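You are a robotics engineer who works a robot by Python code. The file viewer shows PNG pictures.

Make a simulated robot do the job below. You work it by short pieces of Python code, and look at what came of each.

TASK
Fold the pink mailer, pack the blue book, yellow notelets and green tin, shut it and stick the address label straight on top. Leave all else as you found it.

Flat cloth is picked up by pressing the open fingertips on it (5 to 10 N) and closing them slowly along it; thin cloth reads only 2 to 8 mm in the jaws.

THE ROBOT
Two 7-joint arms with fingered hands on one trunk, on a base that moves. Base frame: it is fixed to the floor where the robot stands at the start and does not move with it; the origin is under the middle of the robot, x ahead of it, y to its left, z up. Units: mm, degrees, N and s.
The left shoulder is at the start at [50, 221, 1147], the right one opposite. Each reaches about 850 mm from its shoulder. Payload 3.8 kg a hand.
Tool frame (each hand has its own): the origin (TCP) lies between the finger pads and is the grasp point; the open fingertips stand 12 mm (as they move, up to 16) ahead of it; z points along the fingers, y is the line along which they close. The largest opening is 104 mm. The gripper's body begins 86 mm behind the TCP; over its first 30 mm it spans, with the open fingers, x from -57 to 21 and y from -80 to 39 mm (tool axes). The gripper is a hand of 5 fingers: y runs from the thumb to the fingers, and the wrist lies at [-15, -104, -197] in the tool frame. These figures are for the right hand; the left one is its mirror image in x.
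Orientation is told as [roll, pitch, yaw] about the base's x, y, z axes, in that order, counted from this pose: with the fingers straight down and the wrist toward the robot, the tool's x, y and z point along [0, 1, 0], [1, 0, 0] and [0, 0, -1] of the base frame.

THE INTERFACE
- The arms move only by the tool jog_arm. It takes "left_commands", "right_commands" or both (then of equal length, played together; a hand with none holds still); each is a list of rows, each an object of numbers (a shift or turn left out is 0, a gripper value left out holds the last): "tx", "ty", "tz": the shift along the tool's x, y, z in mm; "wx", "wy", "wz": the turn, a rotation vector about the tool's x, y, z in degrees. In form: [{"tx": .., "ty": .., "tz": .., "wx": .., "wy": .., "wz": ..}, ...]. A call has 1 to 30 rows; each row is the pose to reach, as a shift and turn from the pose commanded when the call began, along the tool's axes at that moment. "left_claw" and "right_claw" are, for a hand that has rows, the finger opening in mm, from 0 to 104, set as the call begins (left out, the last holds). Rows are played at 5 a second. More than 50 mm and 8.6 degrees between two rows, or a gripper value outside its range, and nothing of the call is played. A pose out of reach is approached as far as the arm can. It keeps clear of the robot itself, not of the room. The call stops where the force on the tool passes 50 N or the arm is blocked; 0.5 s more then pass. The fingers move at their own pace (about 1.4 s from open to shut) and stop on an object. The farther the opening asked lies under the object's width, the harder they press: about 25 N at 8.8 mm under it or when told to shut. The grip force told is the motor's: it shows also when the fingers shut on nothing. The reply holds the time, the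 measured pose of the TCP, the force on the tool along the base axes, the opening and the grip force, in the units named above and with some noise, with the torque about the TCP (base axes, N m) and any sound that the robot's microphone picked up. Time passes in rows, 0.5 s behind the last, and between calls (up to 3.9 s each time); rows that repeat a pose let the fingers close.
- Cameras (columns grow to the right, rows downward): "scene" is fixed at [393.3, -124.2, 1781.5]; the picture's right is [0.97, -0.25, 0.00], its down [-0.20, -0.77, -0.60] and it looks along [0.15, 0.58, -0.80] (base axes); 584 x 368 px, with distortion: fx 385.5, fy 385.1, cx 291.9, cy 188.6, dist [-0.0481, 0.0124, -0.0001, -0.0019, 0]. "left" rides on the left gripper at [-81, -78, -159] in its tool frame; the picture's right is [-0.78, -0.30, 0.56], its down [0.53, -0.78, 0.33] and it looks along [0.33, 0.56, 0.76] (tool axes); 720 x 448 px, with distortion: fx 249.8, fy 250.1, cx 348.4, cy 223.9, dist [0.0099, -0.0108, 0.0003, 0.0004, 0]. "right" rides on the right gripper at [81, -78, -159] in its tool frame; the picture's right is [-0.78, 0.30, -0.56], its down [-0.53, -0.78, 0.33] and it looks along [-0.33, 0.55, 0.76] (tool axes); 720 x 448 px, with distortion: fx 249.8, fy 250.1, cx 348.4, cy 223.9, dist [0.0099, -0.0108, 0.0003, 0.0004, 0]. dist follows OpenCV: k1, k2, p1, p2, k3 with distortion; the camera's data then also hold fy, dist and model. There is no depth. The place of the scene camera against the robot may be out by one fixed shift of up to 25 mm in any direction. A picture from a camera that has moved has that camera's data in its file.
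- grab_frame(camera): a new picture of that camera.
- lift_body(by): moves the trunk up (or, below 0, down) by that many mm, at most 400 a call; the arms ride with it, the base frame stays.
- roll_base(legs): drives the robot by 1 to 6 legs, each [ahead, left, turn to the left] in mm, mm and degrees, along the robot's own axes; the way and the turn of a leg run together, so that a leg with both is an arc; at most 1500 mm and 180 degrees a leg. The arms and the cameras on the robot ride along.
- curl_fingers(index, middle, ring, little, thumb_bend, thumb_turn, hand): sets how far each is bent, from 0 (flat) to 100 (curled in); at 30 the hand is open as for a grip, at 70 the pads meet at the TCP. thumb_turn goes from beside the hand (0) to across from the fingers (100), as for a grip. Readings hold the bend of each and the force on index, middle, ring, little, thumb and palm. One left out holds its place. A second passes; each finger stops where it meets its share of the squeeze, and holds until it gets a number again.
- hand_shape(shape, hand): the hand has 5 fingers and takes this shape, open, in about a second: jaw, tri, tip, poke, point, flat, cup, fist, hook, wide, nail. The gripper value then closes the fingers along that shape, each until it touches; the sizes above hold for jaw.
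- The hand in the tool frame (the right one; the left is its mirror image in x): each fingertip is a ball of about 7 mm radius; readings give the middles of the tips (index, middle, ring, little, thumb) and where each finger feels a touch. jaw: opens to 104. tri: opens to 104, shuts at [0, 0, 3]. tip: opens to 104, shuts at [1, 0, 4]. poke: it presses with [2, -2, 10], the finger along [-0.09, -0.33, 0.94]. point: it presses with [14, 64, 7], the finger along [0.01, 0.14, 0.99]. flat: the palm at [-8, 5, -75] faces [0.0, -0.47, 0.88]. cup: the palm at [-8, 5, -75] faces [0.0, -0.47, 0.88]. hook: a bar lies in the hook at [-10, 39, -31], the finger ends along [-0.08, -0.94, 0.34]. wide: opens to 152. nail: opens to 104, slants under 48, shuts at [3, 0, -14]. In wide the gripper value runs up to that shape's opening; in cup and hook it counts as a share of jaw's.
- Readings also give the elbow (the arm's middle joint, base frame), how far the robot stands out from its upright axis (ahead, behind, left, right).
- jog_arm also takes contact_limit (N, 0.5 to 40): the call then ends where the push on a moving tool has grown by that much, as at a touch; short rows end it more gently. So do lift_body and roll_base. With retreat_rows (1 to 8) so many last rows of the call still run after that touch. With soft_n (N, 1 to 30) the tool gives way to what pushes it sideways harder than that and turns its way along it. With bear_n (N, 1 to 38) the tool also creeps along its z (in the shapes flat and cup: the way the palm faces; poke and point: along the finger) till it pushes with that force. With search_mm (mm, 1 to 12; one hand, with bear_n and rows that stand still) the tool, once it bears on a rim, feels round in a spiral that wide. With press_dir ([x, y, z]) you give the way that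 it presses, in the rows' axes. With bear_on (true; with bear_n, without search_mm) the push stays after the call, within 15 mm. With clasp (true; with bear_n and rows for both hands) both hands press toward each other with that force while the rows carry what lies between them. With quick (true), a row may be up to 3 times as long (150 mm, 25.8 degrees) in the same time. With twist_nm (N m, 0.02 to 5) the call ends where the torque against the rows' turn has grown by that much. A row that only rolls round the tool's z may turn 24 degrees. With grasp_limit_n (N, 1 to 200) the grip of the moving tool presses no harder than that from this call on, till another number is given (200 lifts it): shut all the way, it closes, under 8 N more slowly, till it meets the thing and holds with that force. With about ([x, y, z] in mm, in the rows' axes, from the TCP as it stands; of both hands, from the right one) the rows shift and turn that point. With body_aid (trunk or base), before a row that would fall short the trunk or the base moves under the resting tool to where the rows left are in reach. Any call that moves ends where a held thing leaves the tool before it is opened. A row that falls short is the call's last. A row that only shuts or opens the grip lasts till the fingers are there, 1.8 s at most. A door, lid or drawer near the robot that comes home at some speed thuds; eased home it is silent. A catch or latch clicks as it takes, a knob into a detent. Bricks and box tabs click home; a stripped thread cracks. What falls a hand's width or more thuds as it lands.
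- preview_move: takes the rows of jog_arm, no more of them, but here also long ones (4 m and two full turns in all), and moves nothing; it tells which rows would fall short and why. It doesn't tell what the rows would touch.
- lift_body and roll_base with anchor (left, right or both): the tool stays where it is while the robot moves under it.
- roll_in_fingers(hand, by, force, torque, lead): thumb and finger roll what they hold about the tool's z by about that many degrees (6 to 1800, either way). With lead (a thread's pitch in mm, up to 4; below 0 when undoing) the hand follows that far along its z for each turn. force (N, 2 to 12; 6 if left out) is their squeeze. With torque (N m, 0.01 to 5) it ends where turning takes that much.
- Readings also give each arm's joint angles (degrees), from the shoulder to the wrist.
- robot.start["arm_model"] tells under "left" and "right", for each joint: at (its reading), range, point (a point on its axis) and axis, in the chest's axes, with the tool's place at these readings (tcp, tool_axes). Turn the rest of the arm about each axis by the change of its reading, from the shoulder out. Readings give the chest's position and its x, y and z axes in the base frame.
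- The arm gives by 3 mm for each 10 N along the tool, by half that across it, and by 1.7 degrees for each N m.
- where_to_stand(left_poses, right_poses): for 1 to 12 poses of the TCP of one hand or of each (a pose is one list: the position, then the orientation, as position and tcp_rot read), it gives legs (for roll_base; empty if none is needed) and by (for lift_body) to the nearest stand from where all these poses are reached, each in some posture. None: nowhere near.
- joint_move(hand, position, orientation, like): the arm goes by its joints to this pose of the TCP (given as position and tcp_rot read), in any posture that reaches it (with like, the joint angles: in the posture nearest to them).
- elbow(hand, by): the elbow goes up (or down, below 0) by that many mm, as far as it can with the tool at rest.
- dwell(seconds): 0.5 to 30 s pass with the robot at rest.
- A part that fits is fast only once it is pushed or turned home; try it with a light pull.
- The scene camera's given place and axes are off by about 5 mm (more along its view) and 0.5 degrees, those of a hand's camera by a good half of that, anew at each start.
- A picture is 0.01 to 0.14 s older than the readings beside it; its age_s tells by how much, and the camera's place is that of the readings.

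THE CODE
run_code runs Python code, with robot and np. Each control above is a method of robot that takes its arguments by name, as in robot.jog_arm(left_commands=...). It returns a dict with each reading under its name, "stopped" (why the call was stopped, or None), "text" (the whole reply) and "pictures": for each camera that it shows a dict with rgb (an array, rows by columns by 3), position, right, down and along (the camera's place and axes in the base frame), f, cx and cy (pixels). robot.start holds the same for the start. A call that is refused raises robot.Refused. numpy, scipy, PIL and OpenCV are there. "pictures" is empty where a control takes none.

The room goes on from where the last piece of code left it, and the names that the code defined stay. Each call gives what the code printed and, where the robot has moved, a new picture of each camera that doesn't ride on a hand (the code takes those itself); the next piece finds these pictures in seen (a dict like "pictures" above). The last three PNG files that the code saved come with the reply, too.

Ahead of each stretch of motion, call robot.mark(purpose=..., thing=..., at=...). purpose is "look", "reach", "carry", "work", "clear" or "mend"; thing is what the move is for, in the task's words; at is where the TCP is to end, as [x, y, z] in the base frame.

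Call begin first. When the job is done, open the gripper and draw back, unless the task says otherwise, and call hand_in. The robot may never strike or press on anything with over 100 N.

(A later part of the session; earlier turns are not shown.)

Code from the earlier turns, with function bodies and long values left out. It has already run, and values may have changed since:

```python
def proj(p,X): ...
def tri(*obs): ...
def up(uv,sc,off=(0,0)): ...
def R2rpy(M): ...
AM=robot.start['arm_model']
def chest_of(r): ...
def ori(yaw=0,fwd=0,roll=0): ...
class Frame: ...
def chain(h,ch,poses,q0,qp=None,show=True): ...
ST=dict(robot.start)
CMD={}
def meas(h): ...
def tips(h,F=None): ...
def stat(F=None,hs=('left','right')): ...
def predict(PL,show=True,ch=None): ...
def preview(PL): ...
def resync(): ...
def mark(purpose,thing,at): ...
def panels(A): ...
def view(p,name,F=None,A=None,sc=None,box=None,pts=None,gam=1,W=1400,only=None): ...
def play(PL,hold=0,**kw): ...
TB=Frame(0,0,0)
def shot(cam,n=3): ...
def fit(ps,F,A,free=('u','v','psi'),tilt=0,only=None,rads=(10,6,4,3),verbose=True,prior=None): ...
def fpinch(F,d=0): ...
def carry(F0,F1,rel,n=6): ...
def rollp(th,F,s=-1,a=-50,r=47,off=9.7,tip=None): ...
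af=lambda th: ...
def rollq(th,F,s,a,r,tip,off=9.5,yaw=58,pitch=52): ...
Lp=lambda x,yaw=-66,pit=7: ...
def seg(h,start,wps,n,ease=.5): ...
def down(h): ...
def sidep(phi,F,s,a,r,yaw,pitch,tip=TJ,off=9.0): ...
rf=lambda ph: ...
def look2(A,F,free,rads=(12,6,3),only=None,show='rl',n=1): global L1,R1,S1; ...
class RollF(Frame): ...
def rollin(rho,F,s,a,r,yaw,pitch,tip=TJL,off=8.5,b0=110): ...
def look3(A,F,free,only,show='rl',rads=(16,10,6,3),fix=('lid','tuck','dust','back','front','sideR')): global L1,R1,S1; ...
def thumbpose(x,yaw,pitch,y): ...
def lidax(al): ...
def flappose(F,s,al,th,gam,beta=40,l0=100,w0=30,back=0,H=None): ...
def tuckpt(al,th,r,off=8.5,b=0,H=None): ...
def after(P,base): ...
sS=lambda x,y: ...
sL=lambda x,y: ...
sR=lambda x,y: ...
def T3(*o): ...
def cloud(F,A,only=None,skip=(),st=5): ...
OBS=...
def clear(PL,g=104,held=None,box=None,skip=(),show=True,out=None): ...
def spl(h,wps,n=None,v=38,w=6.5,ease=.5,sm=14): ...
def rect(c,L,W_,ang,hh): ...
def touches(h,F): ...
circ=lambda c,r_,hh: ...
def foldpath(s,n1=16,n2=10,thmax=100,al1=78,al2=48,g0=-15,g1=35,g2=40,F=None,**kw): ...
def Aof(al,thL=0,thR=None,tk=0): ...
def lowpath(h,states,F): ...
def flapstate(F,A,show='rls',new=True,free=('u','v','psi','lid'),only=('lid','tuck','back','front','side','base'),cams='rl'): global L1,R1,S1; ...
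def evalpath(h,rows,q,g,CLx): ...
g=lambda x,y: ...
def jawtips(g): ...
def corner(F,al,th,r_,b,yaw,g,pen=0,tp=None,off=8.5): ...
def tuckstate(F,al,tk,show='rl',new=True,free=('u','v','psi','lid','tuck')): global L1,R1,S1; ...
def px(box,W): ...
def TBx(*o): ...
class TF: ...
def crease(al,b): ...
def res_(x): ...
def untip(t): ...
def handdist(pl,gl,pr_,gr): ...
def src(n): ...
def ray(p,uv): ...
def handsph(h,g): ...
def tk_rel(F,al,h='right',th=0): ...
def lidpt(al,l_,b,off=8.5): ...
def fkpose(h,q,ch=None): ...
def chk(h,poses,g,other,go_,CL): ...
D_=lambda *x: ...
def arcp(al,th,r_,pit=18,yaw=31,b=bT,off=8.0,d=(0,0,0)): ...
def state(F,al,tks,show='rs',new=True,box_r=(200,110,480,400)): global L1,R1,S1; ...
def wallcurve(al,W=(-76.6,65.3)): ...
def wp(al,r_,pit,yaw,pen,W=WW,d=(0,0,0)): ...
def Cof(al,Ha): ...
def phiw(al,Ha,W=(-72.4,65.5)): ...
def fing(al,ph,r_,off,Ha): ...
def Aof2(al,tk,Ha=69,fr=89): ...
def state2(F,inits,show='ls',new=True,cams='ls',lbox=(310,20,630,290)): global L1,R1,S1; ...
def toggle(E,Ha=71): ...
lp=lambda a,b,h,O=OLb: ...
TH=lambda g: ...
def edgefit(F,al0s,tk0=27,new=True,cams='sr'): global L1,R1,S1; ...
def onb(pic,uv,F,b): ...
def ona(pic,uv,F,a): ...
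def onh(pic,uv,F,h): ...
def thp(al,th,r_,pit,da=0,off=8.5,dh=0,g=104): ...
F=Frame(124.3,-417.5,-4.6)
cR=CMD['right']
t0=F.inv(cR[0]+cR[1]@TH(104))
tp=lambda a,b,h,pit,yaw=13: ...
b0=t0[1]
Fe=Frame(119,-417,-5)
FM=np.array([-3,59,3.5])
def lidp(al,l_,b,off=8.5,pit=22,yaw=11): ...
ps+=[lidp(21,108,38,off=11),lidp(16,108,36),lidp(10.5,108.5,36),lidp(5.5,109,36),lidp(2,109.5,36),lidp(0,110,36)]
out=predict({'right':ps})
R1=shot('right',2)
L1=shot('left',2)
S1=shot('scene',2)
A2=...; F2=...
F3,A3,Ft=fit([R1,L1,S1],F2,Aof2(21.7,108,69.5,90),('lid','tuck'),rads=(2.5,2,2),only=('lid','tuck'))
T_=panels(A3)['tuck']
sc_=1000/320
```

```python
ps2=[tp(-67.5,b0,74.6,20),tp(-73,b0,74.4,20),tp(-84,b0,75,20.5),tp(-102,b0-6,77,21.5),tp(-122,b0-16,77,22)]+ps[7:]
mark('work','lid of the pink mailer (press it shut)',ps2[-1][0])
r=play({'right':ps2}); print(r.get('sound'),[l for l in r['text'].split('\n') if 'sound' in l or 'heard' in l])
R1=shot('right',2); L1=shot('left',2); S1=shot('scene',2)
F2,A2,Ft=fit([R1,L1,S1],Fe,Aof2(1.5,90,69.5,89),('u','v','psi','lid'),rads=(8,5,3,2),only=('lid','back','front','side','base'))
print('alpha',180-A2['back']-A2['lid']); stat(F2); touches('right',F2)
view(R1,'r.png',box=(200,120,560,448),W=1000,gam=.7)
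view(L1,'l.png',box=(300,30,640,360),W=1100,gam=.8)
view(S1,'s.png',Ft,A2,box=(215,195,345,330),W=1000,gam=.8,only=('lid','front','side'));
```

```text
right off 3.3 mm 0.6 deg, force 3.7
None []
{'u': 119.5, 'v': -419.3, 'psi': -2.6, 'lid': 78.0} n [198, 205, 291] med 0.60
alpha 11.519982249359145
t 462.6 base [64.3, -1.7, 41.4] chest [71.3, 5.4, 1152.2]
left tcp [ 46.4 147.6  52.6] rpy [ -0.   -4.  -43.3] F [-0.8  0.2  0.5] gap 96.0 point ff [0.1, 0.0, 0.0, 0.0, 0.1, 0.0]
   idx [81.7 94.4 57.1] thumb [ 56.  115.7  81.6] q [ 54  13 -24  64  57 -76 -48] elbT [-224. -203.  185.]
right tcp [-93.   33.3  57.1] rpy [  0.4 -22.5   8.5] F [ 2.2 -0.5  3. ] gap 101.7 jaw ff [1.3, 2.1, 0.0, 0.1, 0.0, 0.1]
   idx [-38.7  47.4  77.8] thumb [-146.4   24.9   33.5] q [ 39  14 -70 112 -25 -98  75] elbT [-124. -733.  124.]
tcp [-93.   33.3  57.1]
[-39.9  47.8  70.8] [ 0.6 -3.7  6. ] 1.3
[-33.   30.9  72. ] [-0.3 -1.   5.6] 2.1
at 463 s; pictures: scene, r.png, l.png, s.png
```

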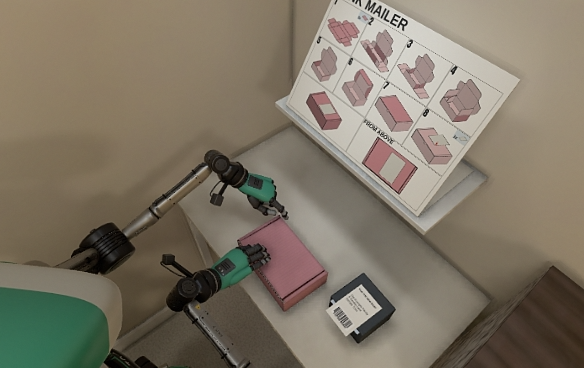

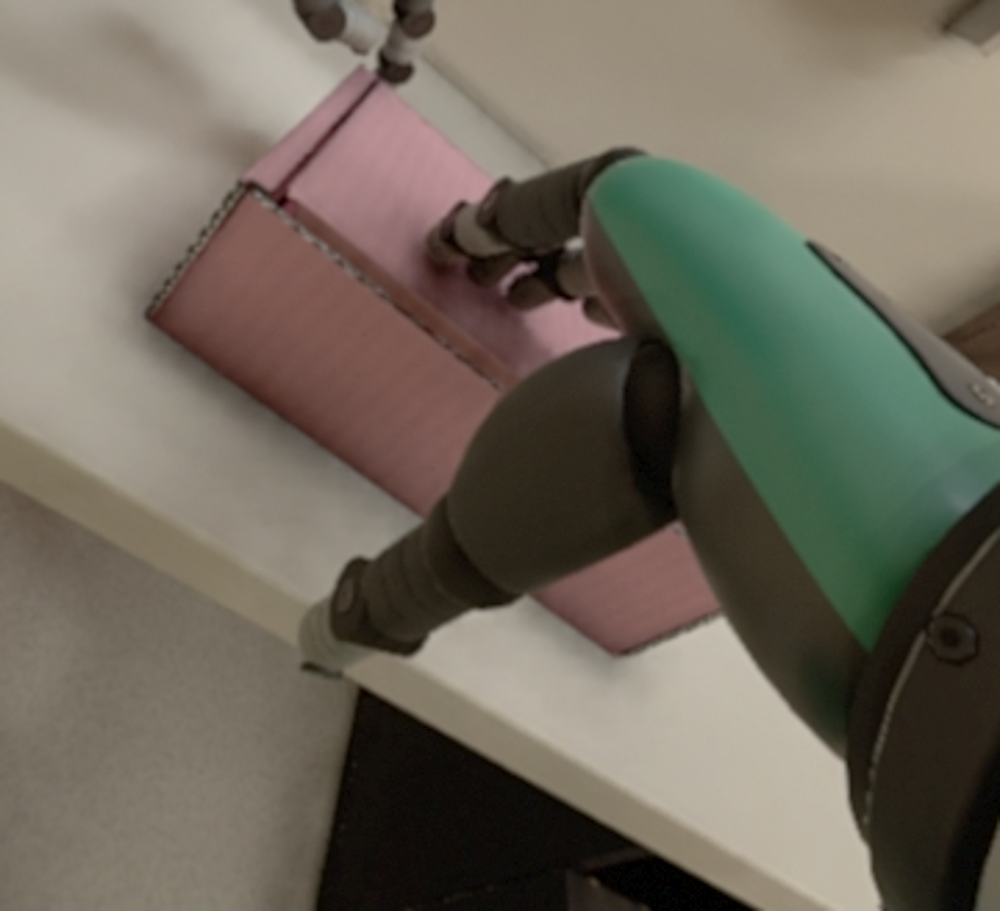

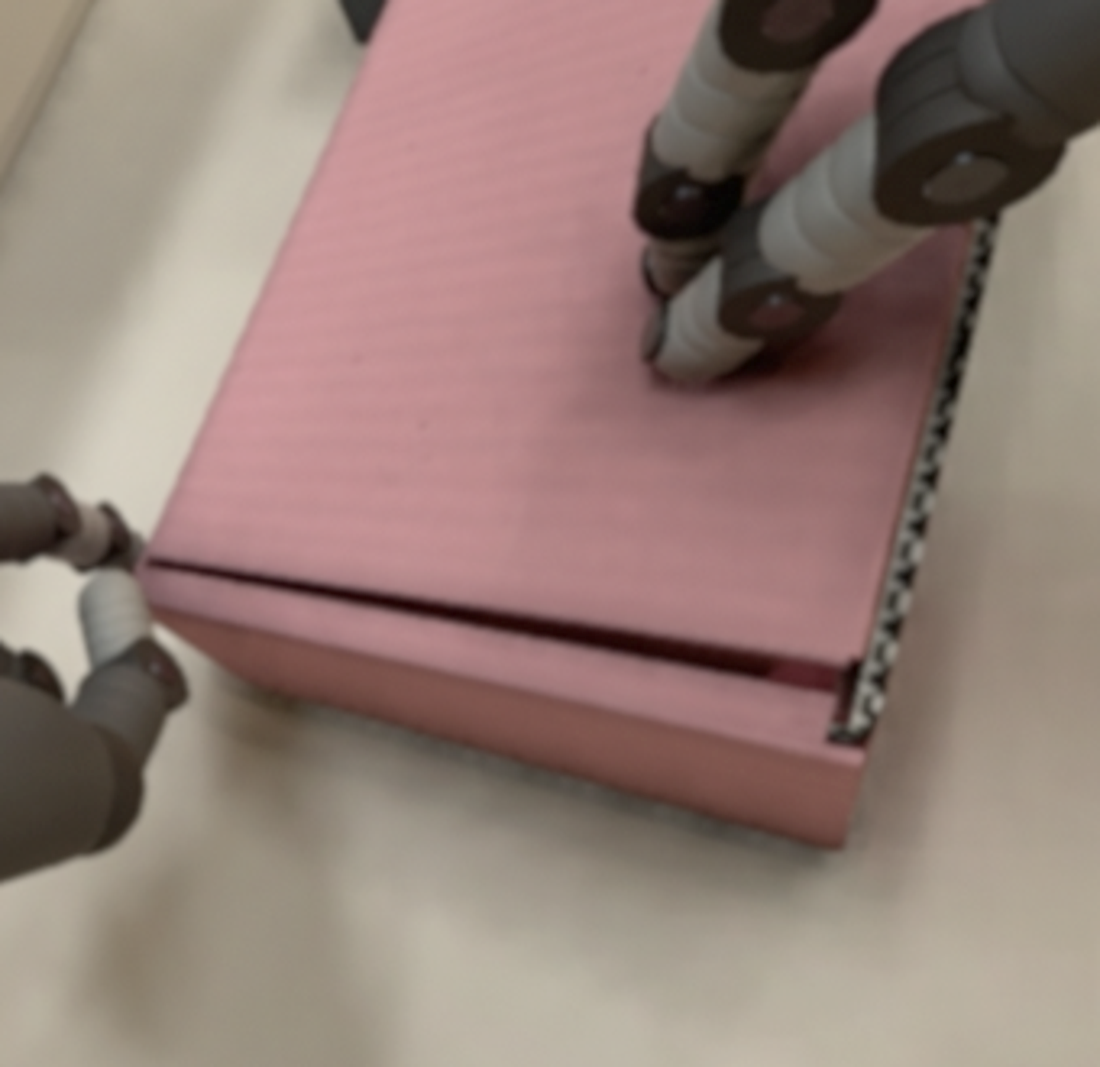

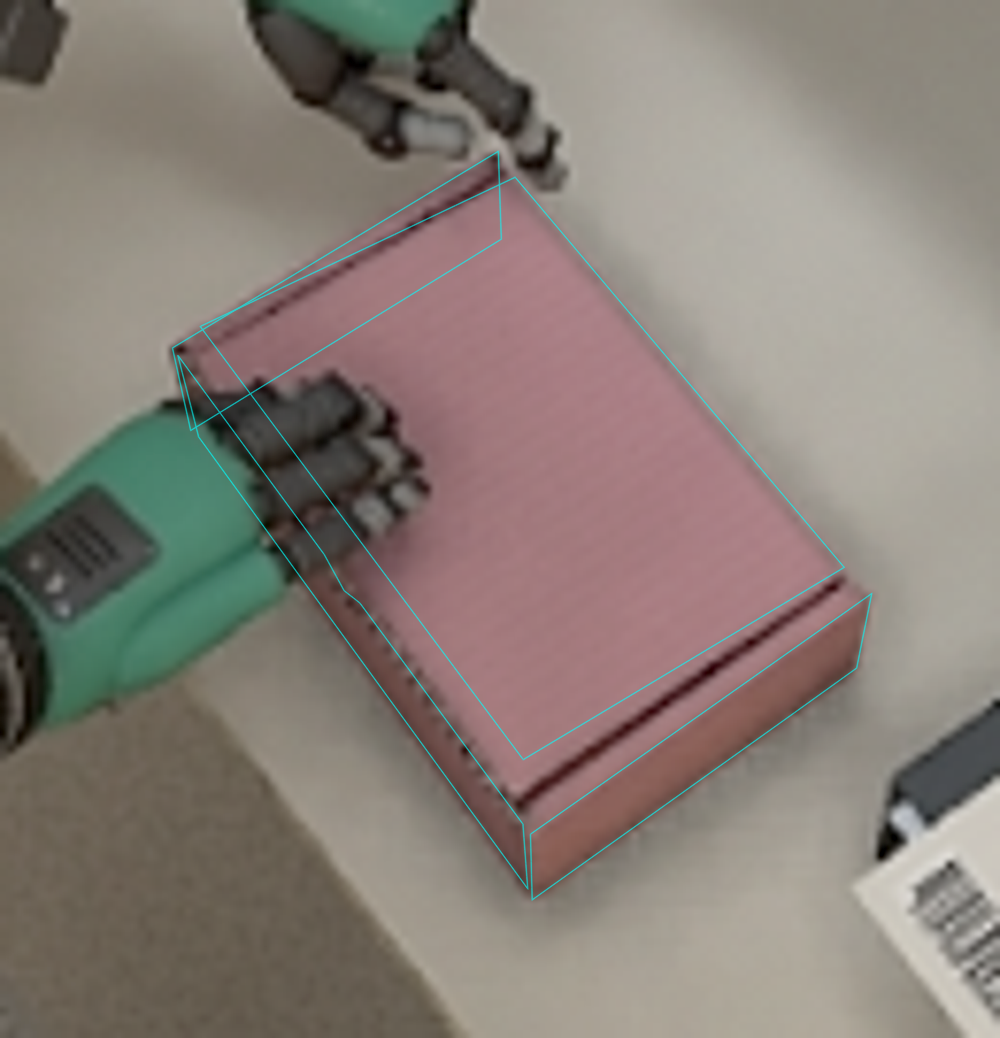

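```python
F=Frame(119.5,-419.3,-2.6); cR=CMD['right']
ps=[(cR[0]+F.R@np.array([min(2.,.5*k),0,-2.*k]),cR[1]) for k in range(1,6)]
mark('work','lid of the pink mailer (press it home)',ps[-1][0])
r=play({'right':ps},contact_limit=8); print(r['stopped']); print(r['text'][-400:])
R1=shot('right',2); L1=shot('left',2); S1=shot('scene',2)
stat(F); touches('right',F)
view(R1,'r.png',box=(230,130,430,330),W=1000,gam=.7)
view(L1,'l.png',box=(330,130,630,320),W=1200,gam=.8);
```

```text
STOPPED: stopped in row 5 (right hand): the force on the tool changed by as much as was asked; the commanded pose now lies on the row's line, as far along as the tool got
  > stopped in row 5 (right hand): the force on the tool changed by as much as was asked; the commanded pose now lies on the row's line, as far along as the tool got
stopped in row 5 (right hand): the force on the tool changed by as much as was asked; the commanded pose now lies on the row's line, as far along as the tool got
 left (down, up): [-224.0, 232.0]
robot x, y, heading: [64.3, -1.7, 41.4]
stands out: [696.0, 365.0, 362.0, 359.0]
chest position: [71.0, 5.3, 1152.2]
chest axes: [[0.7413, 0.6562, -0.1414], [-0.6628, 0.7488, 0.0], [0.1058, 0.0937, 0.99]]
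stopped in row 5 (right hand): the force on the tool changed by as much as was asked; the commanded pose now lies on the row's line, as far along as the tool got
t 464.4 base [64.3, -1.7, 41.4] chest [71.0, 5.3, 1152.2]
left tcp [ 46.  147.7  52.9] rpy [  0.   -4.  -43.3] F [ 0.2 -0.7  0.9] gap 96.0 point ff [0.0, 0.0, 0.0, 0.0, 0.0, 0.0]
   idx [81.4 94.5 57.4] thumb [ 55.7 115.7  81.9] q [ 54  13 -24  64  57 -76 -48] elbT [-224. -203.  185.]
right tcp [-95.5  34.1  50.2] rpy [  0.3 -23.    8.5] F [0.3 0.6 4.1] gap 101.5 jaw ff [0.0, 4.4, 0.0, 0.1, 0.0, 0.1]
   idx [-42.6  48.2  70.5] thumb [-148.7   25.7   26.2] q [ 39  14 -71 111 -26 -98  76] elbT [-128. -733.  121.]
tcp [-95.5  34.1  50.2]
[-34.   31.3  63.6] [0.5 2.2 7.3] 4.4
at 464 s; pictures: scene, r.png, l.png
```

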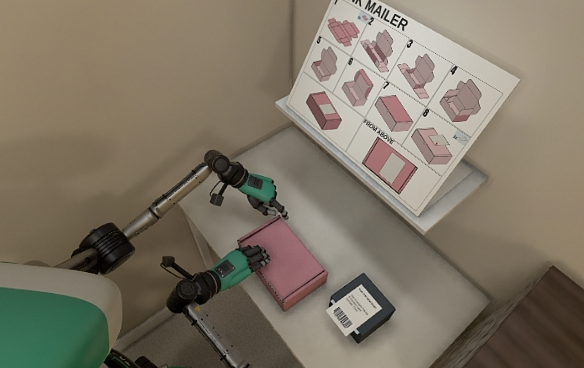

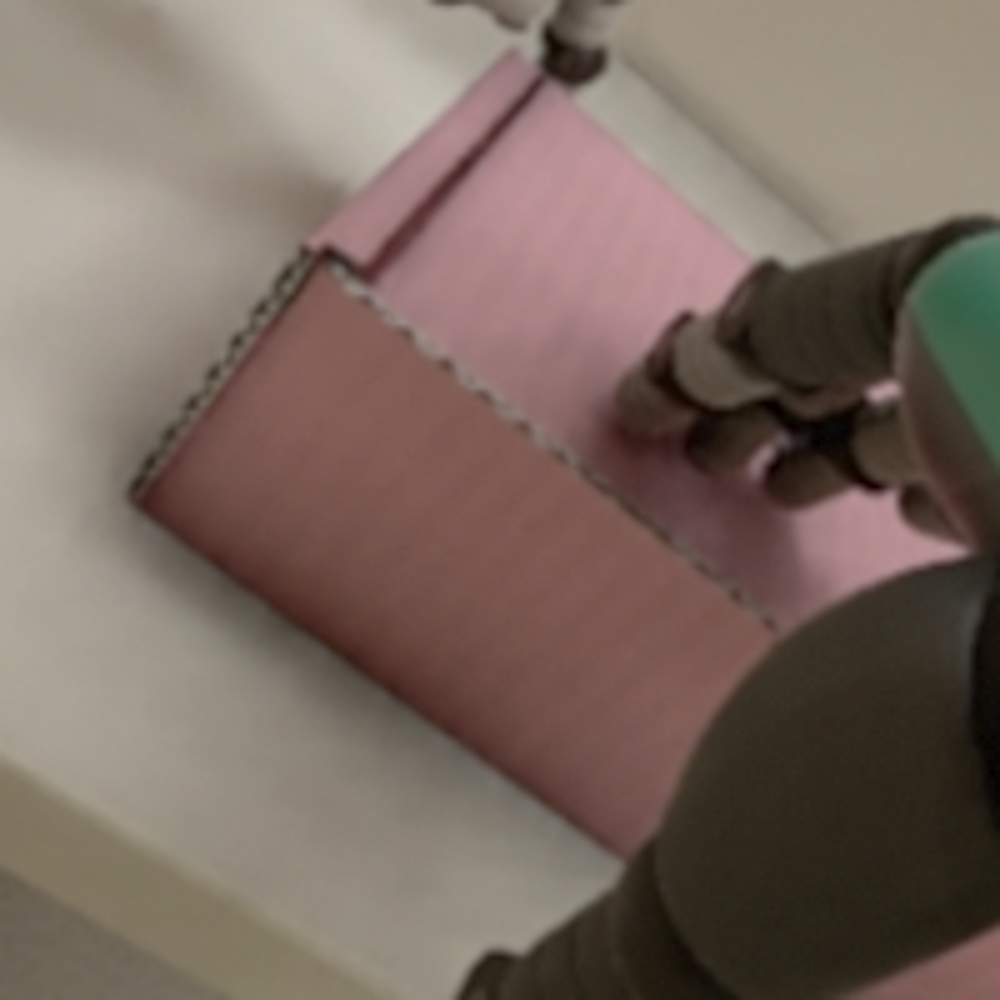

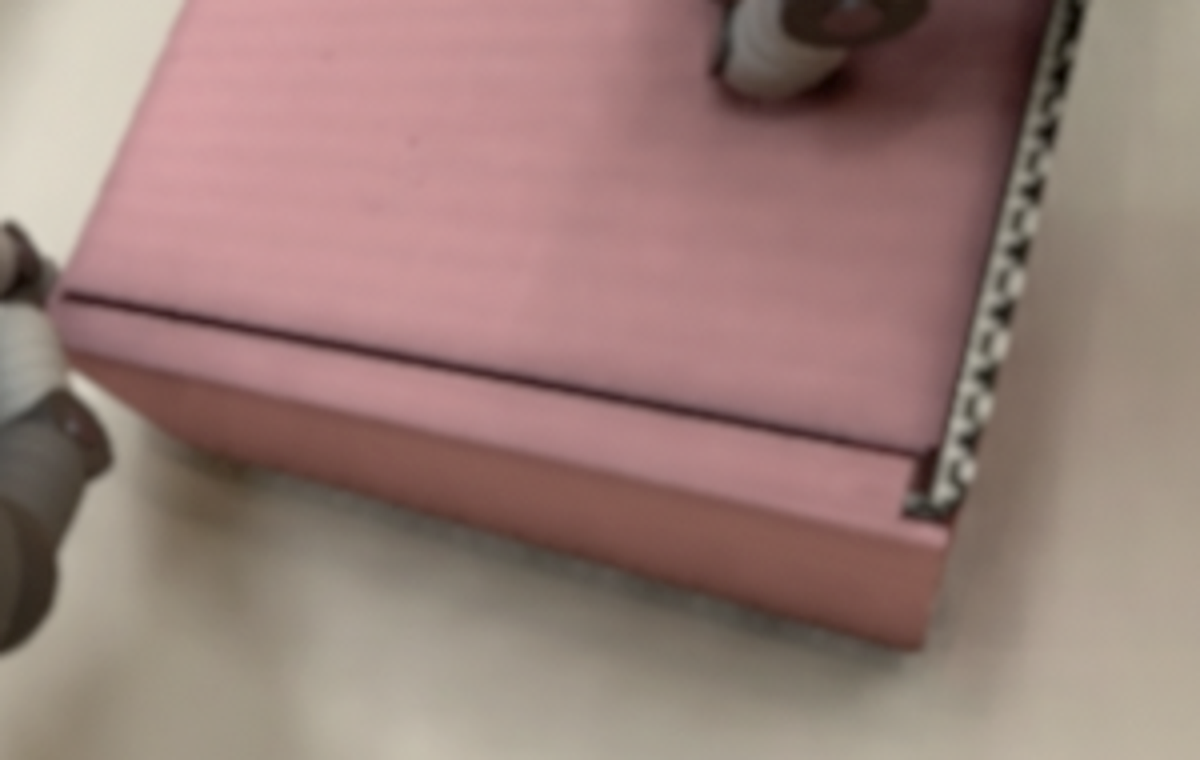

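```python
resync(); S1=shot('scene',5)
LC=np.array([(111.7,-606.5),(107.3,-682.7),(221.6,-690.1),(226.2,-612.6)]); LP=np.array([TB.p([u,v,73.5]) for u,v in LC])
view(S1,'s.png',box=(315,262,405,352),W=1000,pts=LP)
view(R1,'r.png',box=(480,250,720,448),W=1000,pts=LP,gam=.8)
view(L1,'l.png',box=(300,0,600,150),W=1200,pts=LP,gam=.8)
ch=chest_of(ST); qR=np.array(ST['right_joint angles']); mR=meas('right')
print('shoulder',TB.inv(fkpose('right',qR)[1][1]).round(), AM['right']['range'])
for yaw,pit in ((-3,78),(-3,72),(10,78),(20,78)):
    print(yaw,pit)
    chain('right',ch,[('up',(mR[0]+np.array([0,0,45.]),mR[1])),('mid',TB.pose([40,-560,110],ori(yaw,55))),('pre',TB.pose([70,-642,82],ori(yaw,pit))),('grip',TB.pose([121,-645,73],ori(yaw,pit))),('lift',TB.pose([105,-645,115],ori(yaw,pit))),('place',F.pose([-48,-20,100],ori(yaw+3.4,70)))],qR)
```

```text
shoulder [-290. -744.  368.] [[-66.0, 170.0], [-23.0, 147.0], [-147.0, 147.0], [2.0, 144.0], [-164.0, 164.0], [-115.0, 115.0], [-172.0, 172.0]]
-3 78
up         [  41   12  -68  115  -24 -103   71] err 0/0 elb [-118. -725.  130.] wr [-145. -415.  236.]
mid        [  35   44  -83  131  -60 -104   90] err 0/0 elb [-134. -888.  165.] wr [-182. -563.  138.]
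pre        [  32   54  -88  114  -82 -105  112] err 0/0 elb [-147. -929.  190.] wr [-145. -646.   21.]
grip       [  35   53  -86  107  -77 -100  117] err 0/0 elb [-136. -921.  192.] wr [ -94. -649.   12.]
lift       [  36   57  -85  117  -77 -101  112] err 0/0 elb [-137. -938.  209.] wr [-110. -649.   54.]
place      [  40   20  -85  100  -73 -101   93] err 0/0 elb [-124. -767.  126.] wr [-151. -444.   69.]
-3 72
up         [  41   12  -68  115  -24 -103   71] err 0/0 elb [-118. -725.  130.] wr [-145. -415.  236.]
mid        [  35   44  -83  131  -60 -104   90] err 0/0 elb [-134. -888.  165.] wr [-182. -563.  138.]
pre        [  32   56  -87  119  -76 -103  111] err 0/0 elb [-148. -937.  197.] wr [-150. -645.   44.]
grip       [ 35  55 -84 112 -72 -97 115] err 0/0 elb [-137. -931.  200.] wr [ -99. -648.   35.]
lift       [ 36  60 -84 122 -71 -98 109] err 0/0 elb [-139. -945.  217.] wr [-115. -648.   77.]
place      [  40   20  -85  100  -73 -101   93] err 0/0 elb [-123. -767.  127.] wr [-151. -444.   69.]
10 78
up         [  41   12  -68  115  -24 -103   71] err 0/0 elb [-118. -725.  130.] wr [-145. -415.  236.]
mid        [ 32  56 -82 136 -61 -88  96] err 0/0 elb [-144. -935.  199.] wr [-176. -613.  138.]
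pre        [ 29  62 -86 116 -88 -94 123] err 0/0 elb [-159. -959.  216.] wr [-139. -694.   21.]
grip       [ 32  60 -83 108 -84 -89 128] err 0/0 elb [-148. -950.  214.] wr [ -88. -697.   12.]
lift       [ 33  66 -83 119 -83 -89 123] err 0/0 elb [-152. -967.  236.] wr [-104. -697.   54.]
place      [ 36  29 -82 107 -76 -87  98] err 0/0 elb [-130. -816.  133.] wr [-144. -493.   69.]
20 78
up         [  41   12  -68  115  -24 -103   71] err 0/0 elb [-118. -725.  130.] wr [-145. -415.  236.]
mid        [ 31  65 -80 138 -63 -75 103] err 0/0 elb [-154. -965.  231.] wr [-163. -650.  138.]
pre        [ 26  67 -83 115 -94 -86 133] err 0/0 elb [-167. -976.  236.] wr [-127. -729.   21.]
grip       [ 30  65 -80 107 -91 -81 139] err 0/0 elb [-156. -966.  230.] wr [ -76. -732.   12.]
lift       [ 30  71 -80 118 -89 -81 134] err 0/0 elb [-161. -983.  256.] wr [ -92. -732.   54.]
place      [ 34  36 -80 111 -78 -75 104] err 0/0 elb [-135. -851.  143.] wr [-131. -530.   69.]
at 464 s; pictures: s.png, r.png, l.png
```

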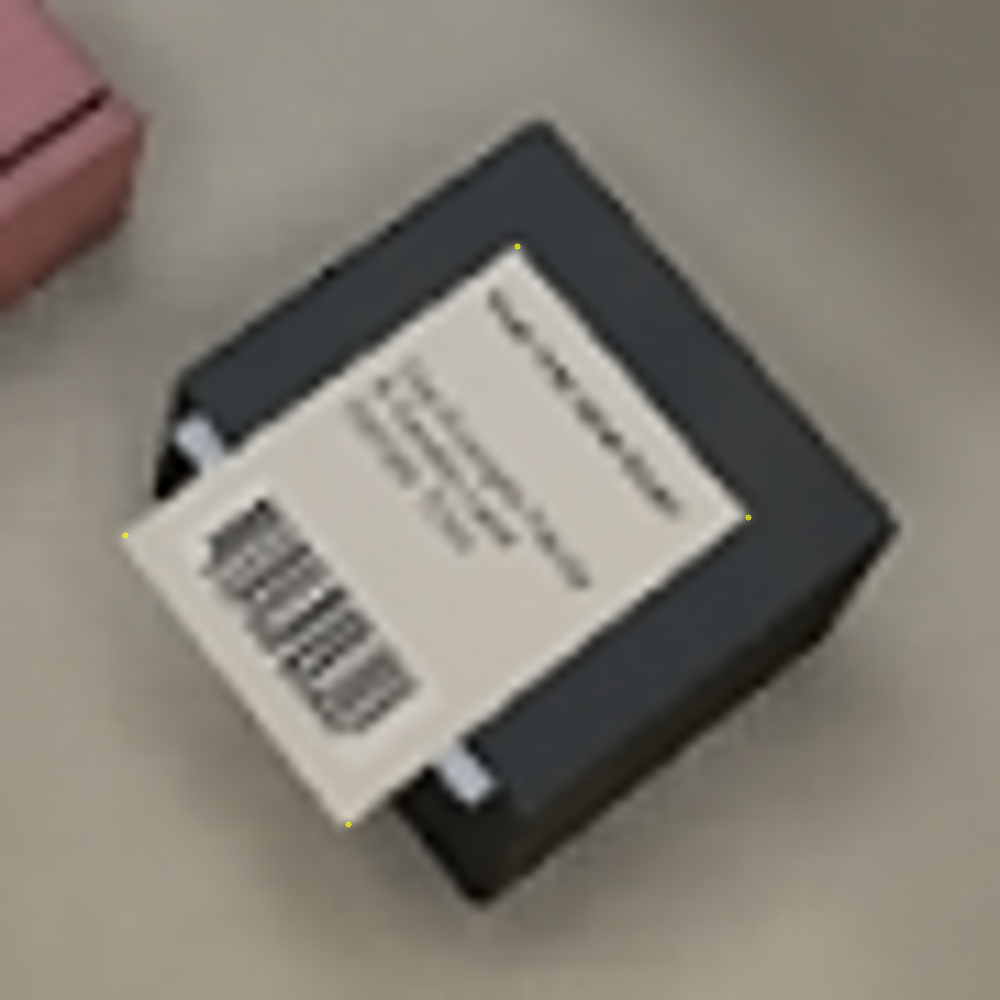

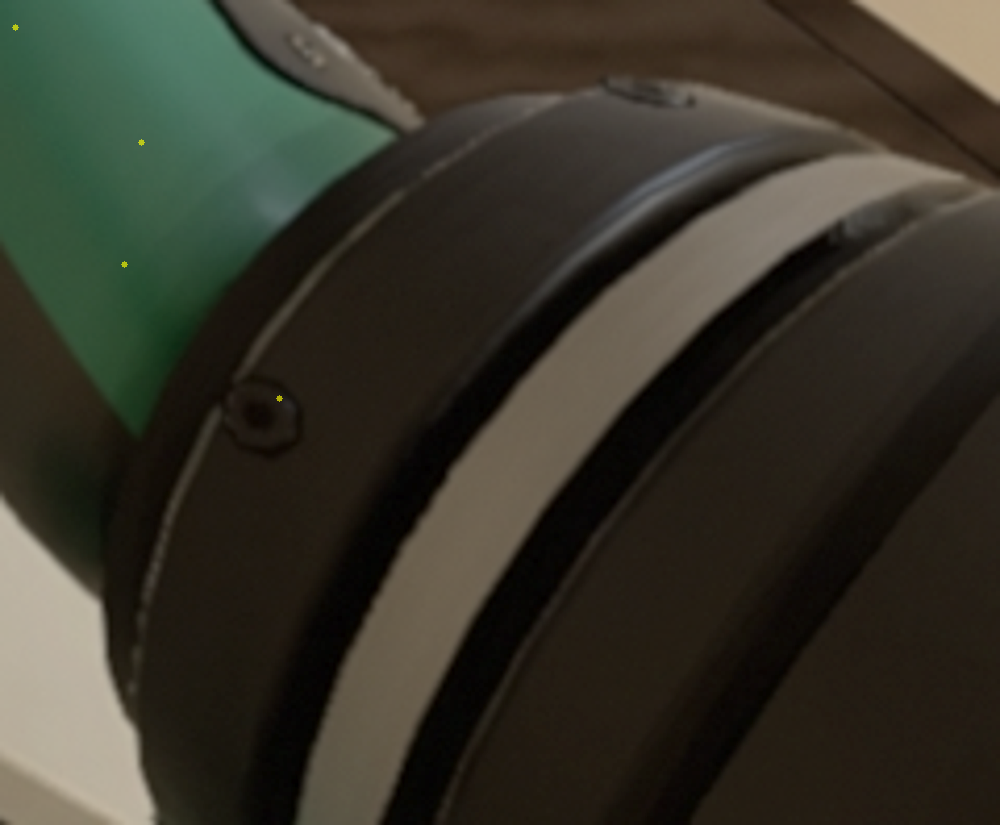

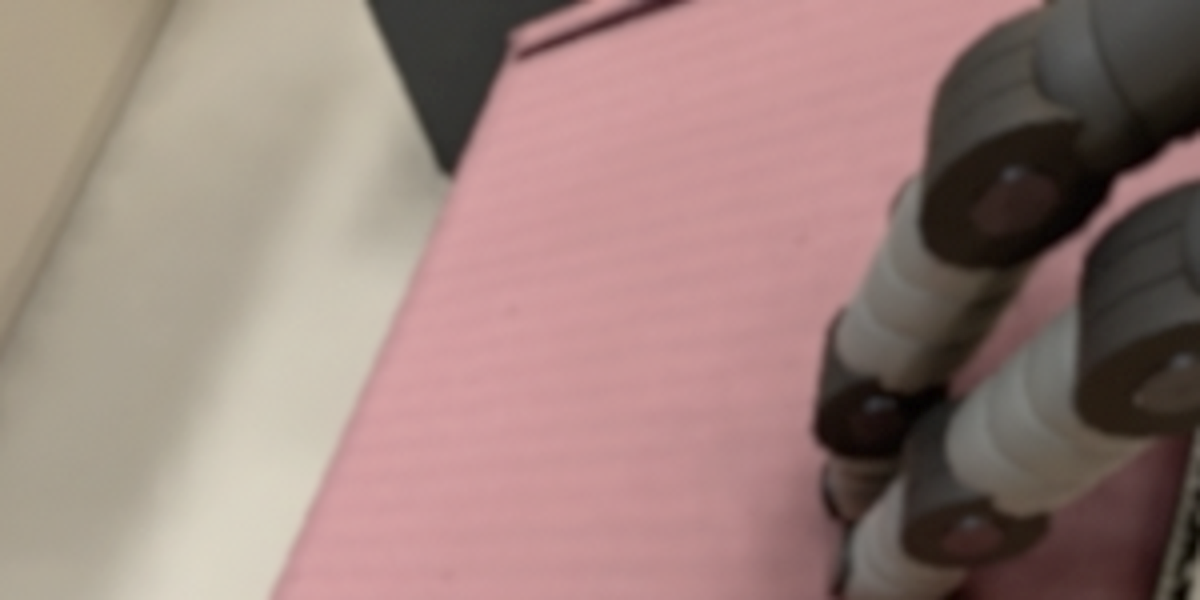

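```python
LAX=-3.4; nearC=(LC[0]+LC[1])/2; ax=np.array([np.cos(np.radians(LAX)),np.sin(np.radians(LAX))]); lat=np.array([-ax[1],ax[0]])
def labp(s,h,pit,t=-6): x=nearC+s*ax+t*lat; return TB.pose([x[0],x[1],h],ori(LAX,pit))
cR=CMD['right']
Rw=[(cR[0]+np.array([0,0,32.]),cR[1]),TB.pose([28,-440,108],ori(4,36)),TB.pose([45,-570,108],ori(-1,60)),labp(-38,90,74)]
Rr=spl('right',Rw,ease=.5,sm=10); PL={'right':Rr}
CLb_=cloud(F,Aof2(-1,90,69.5,89),st=4); out=predict(PL); clear(PL,104,box=CLb_,out=out); print(len(Rr),[int(q[5]) for q in out['right'][0]]); print(OBS.keys())
print([TB.inv(p[0]).round().tolist() for p in Rr]); print(preview(PL))
print('grip'); clear({'right':Rr+[labp(-10,78,77),labp(10.5,73.5,78)]},104,show=False); clear({'right':[labp(-10,78,77),labp(10.5,73.5,78)]},44,show=False);
```

```text
pred right 11 rows; err 0.0 q [  32   57  -87  119  -78 -104  111] elb [-148. -940.  201.] elb v -940.0 -735.0 wr v max -417.0 wr [-148. -650.   44.]
right {'table': (25, 10, 18), 'lid': (15, 0, 10), 'front': (34, 5, 18), 'sideR': (29, 6, 18)} maxdq 8.0
11 [-99, -101, -102, -102, -102, -101, -101, -101, -101, -102, -103]
dict_keys(['shelf', 'bracket', 'printer', 'label', 'cab', 'wallL', 'wallB', 'table'])
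[[26.0, -383.0, 67.0], [26.0, -393.0, 85.0], [27.0, -416.0, 97.0], [29.0, -443.0, 106.0], [33.0, -476.0, 108.0], [37.0, -512.0, 108.0], [42.0, -546.0, 108.0], [48.0, -577.0, 105.0], [57.0, -607.0, 100.0], [65.0, -631.0, 94.0], [71.0, -648.0, 90.0]]
preview: ['every row is in reach']
True
grip
right {'printer': (23, 12, 18), 'label': (43, 12, 20), 'table': (7, 12, 18)} maxdq 8.0
right {'printer': (16, 1, 18), 'label': (16, 0, 18), 'table': (28, 1, 27)} maxdq 4.0
at 464 s; pictures: scene
```

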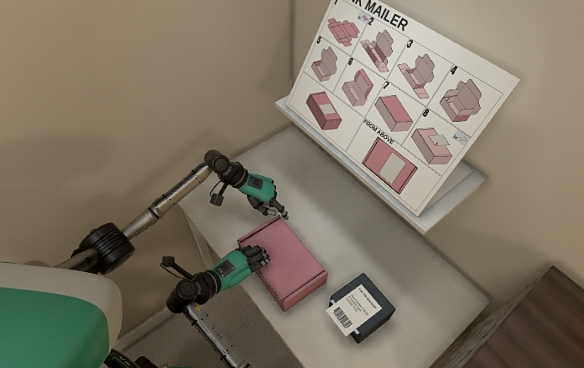

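```python
mark('reach','address label',labp(10.5,73.5,78)[0])
r=play(PL)
R1=shot('right',3); L1=shot('left',3); S1=shot('scene',3); stat(TB)
view(R1,'r.png',box=(200,100,620,448),W=1300,pts=LP,gam=.7)
view(L1,'l.png',box=(330,130,630,320),W=1200,gam=.8)
view(S1,'s.png',box=(215,195,405,360),W=1200,pts=LP,gam=.8);
```

```text
right off 5.6 mm 1.2 deg, force 1.0
t 467.1 base [64.2, -1.7, 41.4] chest [71.3, 5.4, 1152.5]
left tcp [ 172.5 -273.9   52.5] rpy [  0.   -4.  -45.9] F [-0.3  0.3  0.2] gap 96.0 point ff [0.1, 0.1, 0.0, 0.0, 0.1, 0.0]
   idx [ 205.5 -328.6   57. ] thumb [ 180.7 -306.2   81.5] q [ 54  13 -24  64  57 -76 -48] elbT [-224. -203.  185.]
right tcp [  76.2 -650.7   89.5] rpy [ -1.3 -72.9  -2.3] F [-0.  -0.8 -0.6] gap 101.6 jaw ff [0.0, 0.1, 0.0, 0.0, 0.0, 0.1]
   idx [  96.1 -645.5  144.1] thumb [  59.9 -650.6   32.9] q [  31   58  -85  120  -77 -102  111] elbT [-150. -942.  200.]
at 467 s; pictures: scene, r.png, l.png, s.png
```

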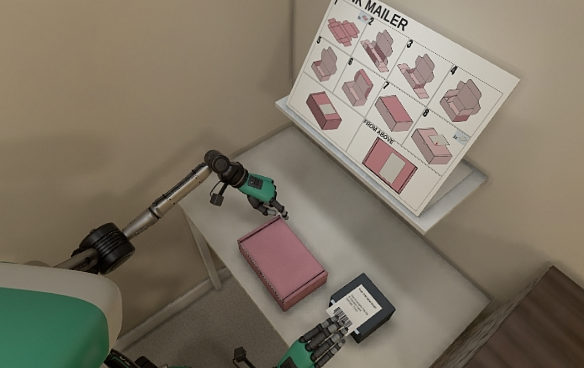

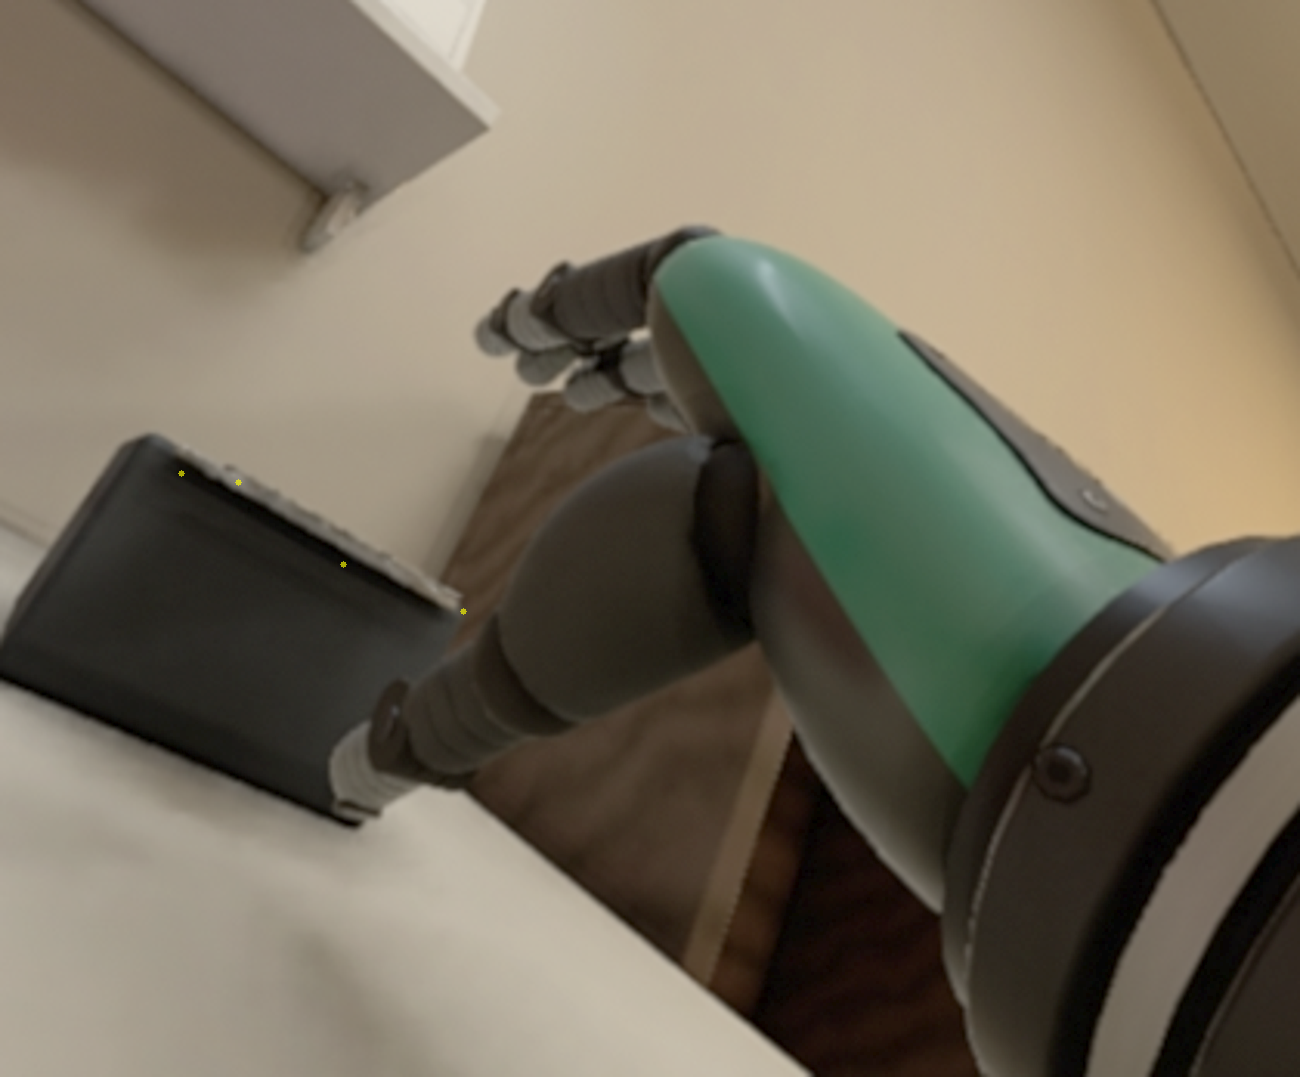

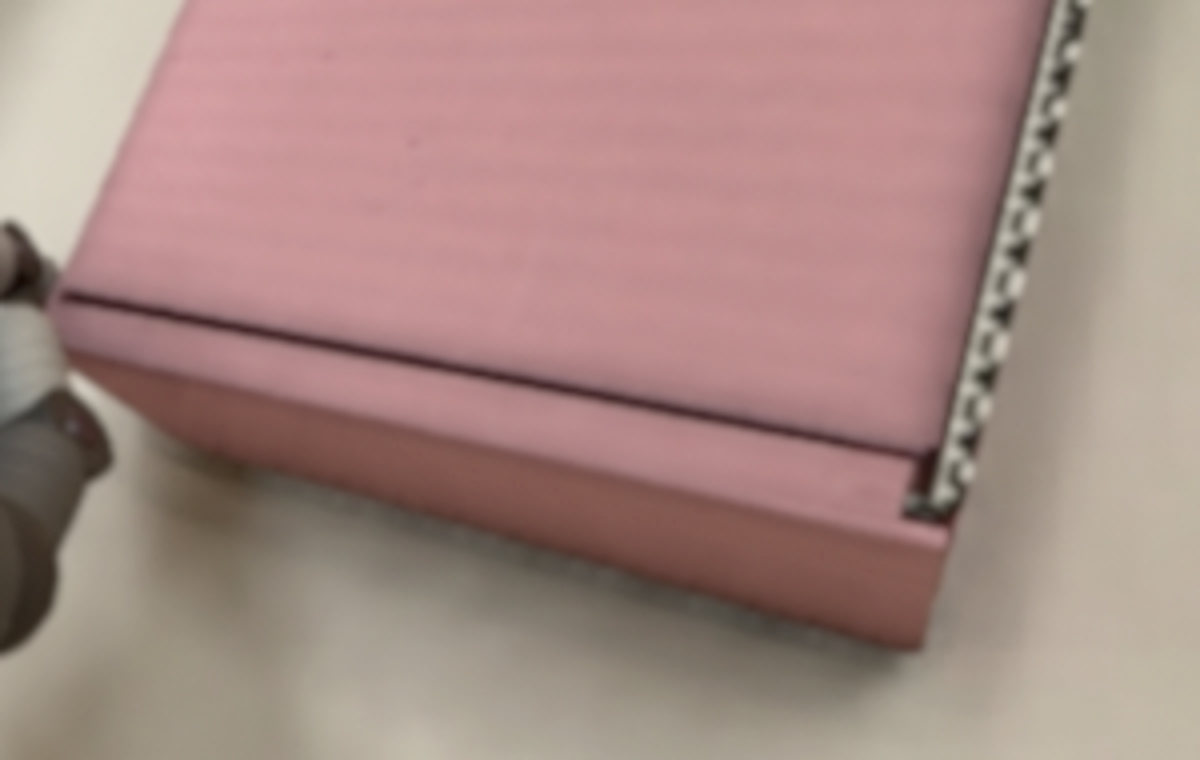

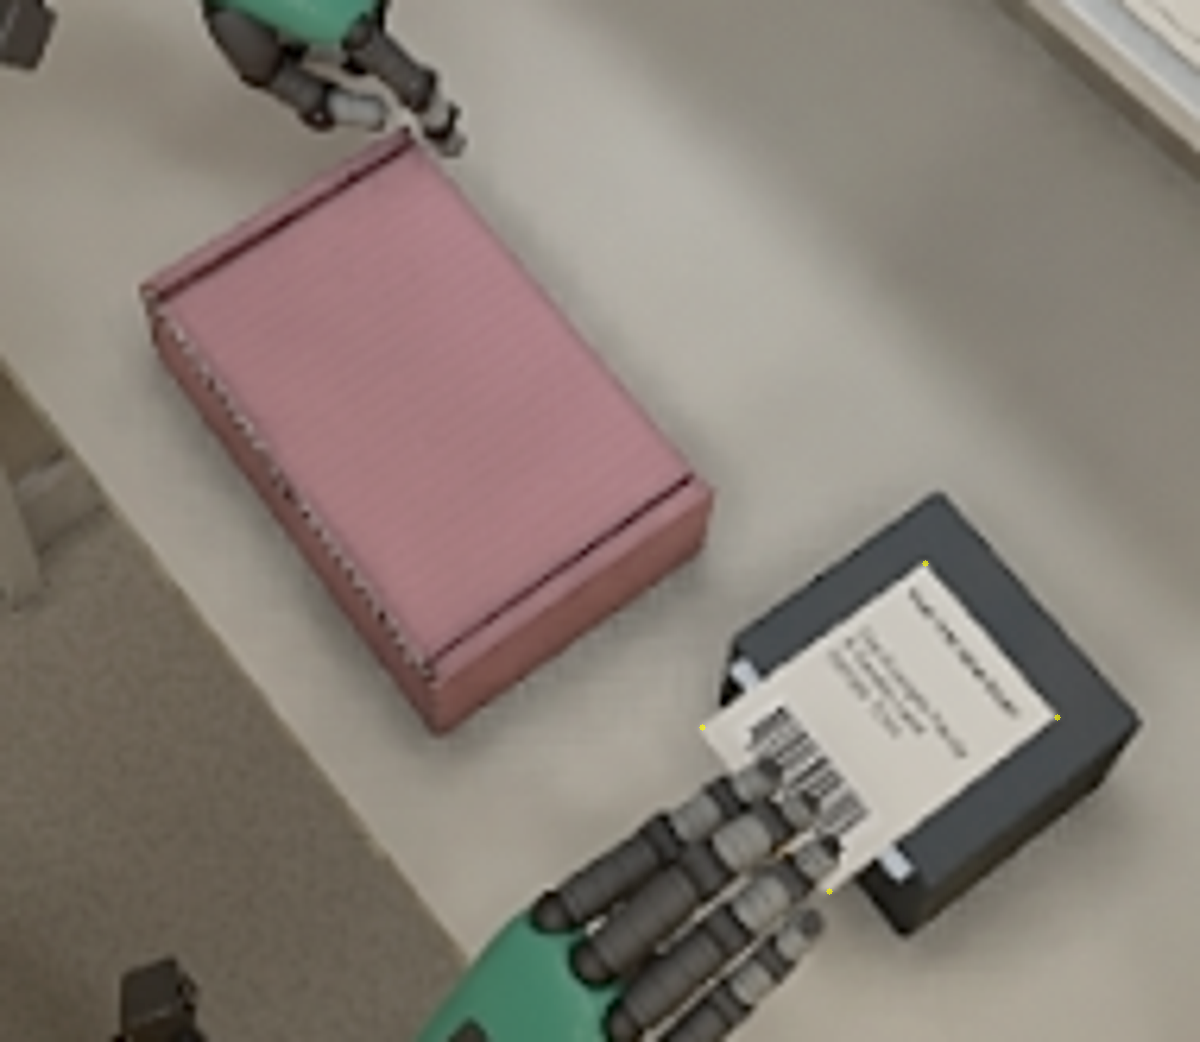

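```python
view(R1,'r.png',box=(240,230,370,310),W=1300,gam=.7)
sS=[proj(S1,x)[0] for x in LP]
sc_=1300/420
for uv,s_ in (((228,467),sS[0]),((460,595),sS[1])):
    X,e=tri((R1,up(uv,sc_,(200,100))),(S1,s_)); print(TB.inv(X).round(1),e)
view(L1,'l.png',box=(250,0,720,120),W=1300,gam=.8,pts=LP);
```

```text
[ 111.8 -604.5   75.1] [2.4, 2.4]
[ 107.4 -681.5   76.7] [1.9, 1.9]
at 467 s; pictures: r.png, l.png
```

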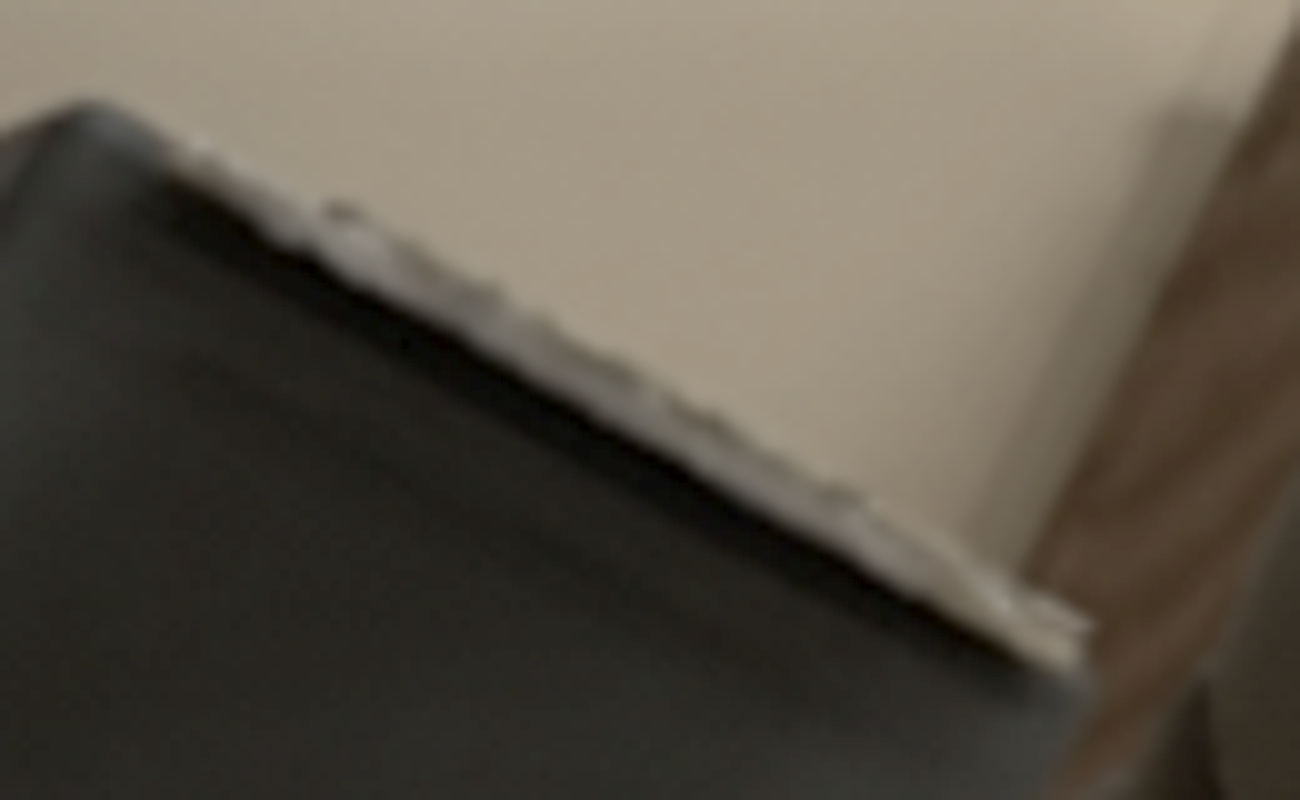

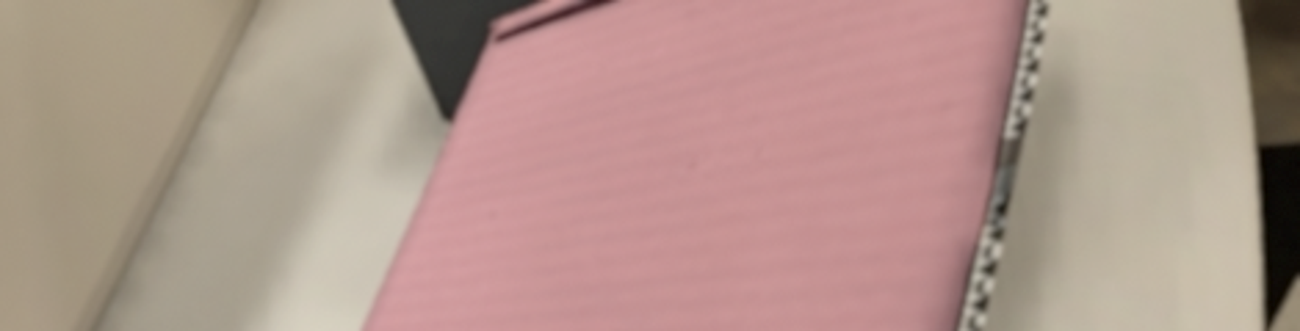

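```python
nearC=np.array([109.6,-642.3])
gp_=labp(11,77,78)
Rr=spl('right',[labp(-16,79,77),gp_],n=5,ease=.8,sm=6)
print([TB.inv(p[0]).round().tolist() for p in Rr])
r=play({'right':Rr},right_claw=36)
stat(TB,('right',)); print(TB.inv(gp_[0]).round(1)); print(tips('right',TB).round(1))
R1=shot('right',3); S1=shot('scene',3)
view(R1,'r.png',box=(250,170,470,340),W=1200,gam=.7,pts=tips('right'))
view(S1,'s.png',box=(305,262,405,362),W=1000,pts=tips('right'),gam=.8);
```

```text
[[80.0, -650.0, 87.0], [90.0, -649.0, 82.0], [103.0, -648.0, 79.0], [115.0, -649.0, 77.0], [120.0, -649.0, 77.0]]
  right off 4.1 mm 0.2 deg, force 1.4
t 468.6 base [64.3, -1.7, 41.4] chest [71.4, 5.6, 1152.2]
right tcp [ 117.2 -648.5   74.2] rpy [  0.8 -78.1  -4.3] F [ 0.5 -0.2  1.3] gap 37.7 jaw ff [0.1, 0.1, 0.0, 0.1, 0.0, 0.1]
   idx [ 126.5 -643.5   95.3] thumb [ 114.6 -647.8   46. ] q [  34   54  -84  108  -78 -100  117] elbT [-141. -926.  193.]
[ 120.2 -648.9   77. ]
[[ 126.5 -643.5   95.3]
 [ 126.  -660.    97.4]
 [ 121.7 -675.5   97.6]
 [ 108.9 -691.4  103.6]
 [ 114.6 -647.8   46. ]]
at 469 s; pictures: scene, r.png, s.png
```

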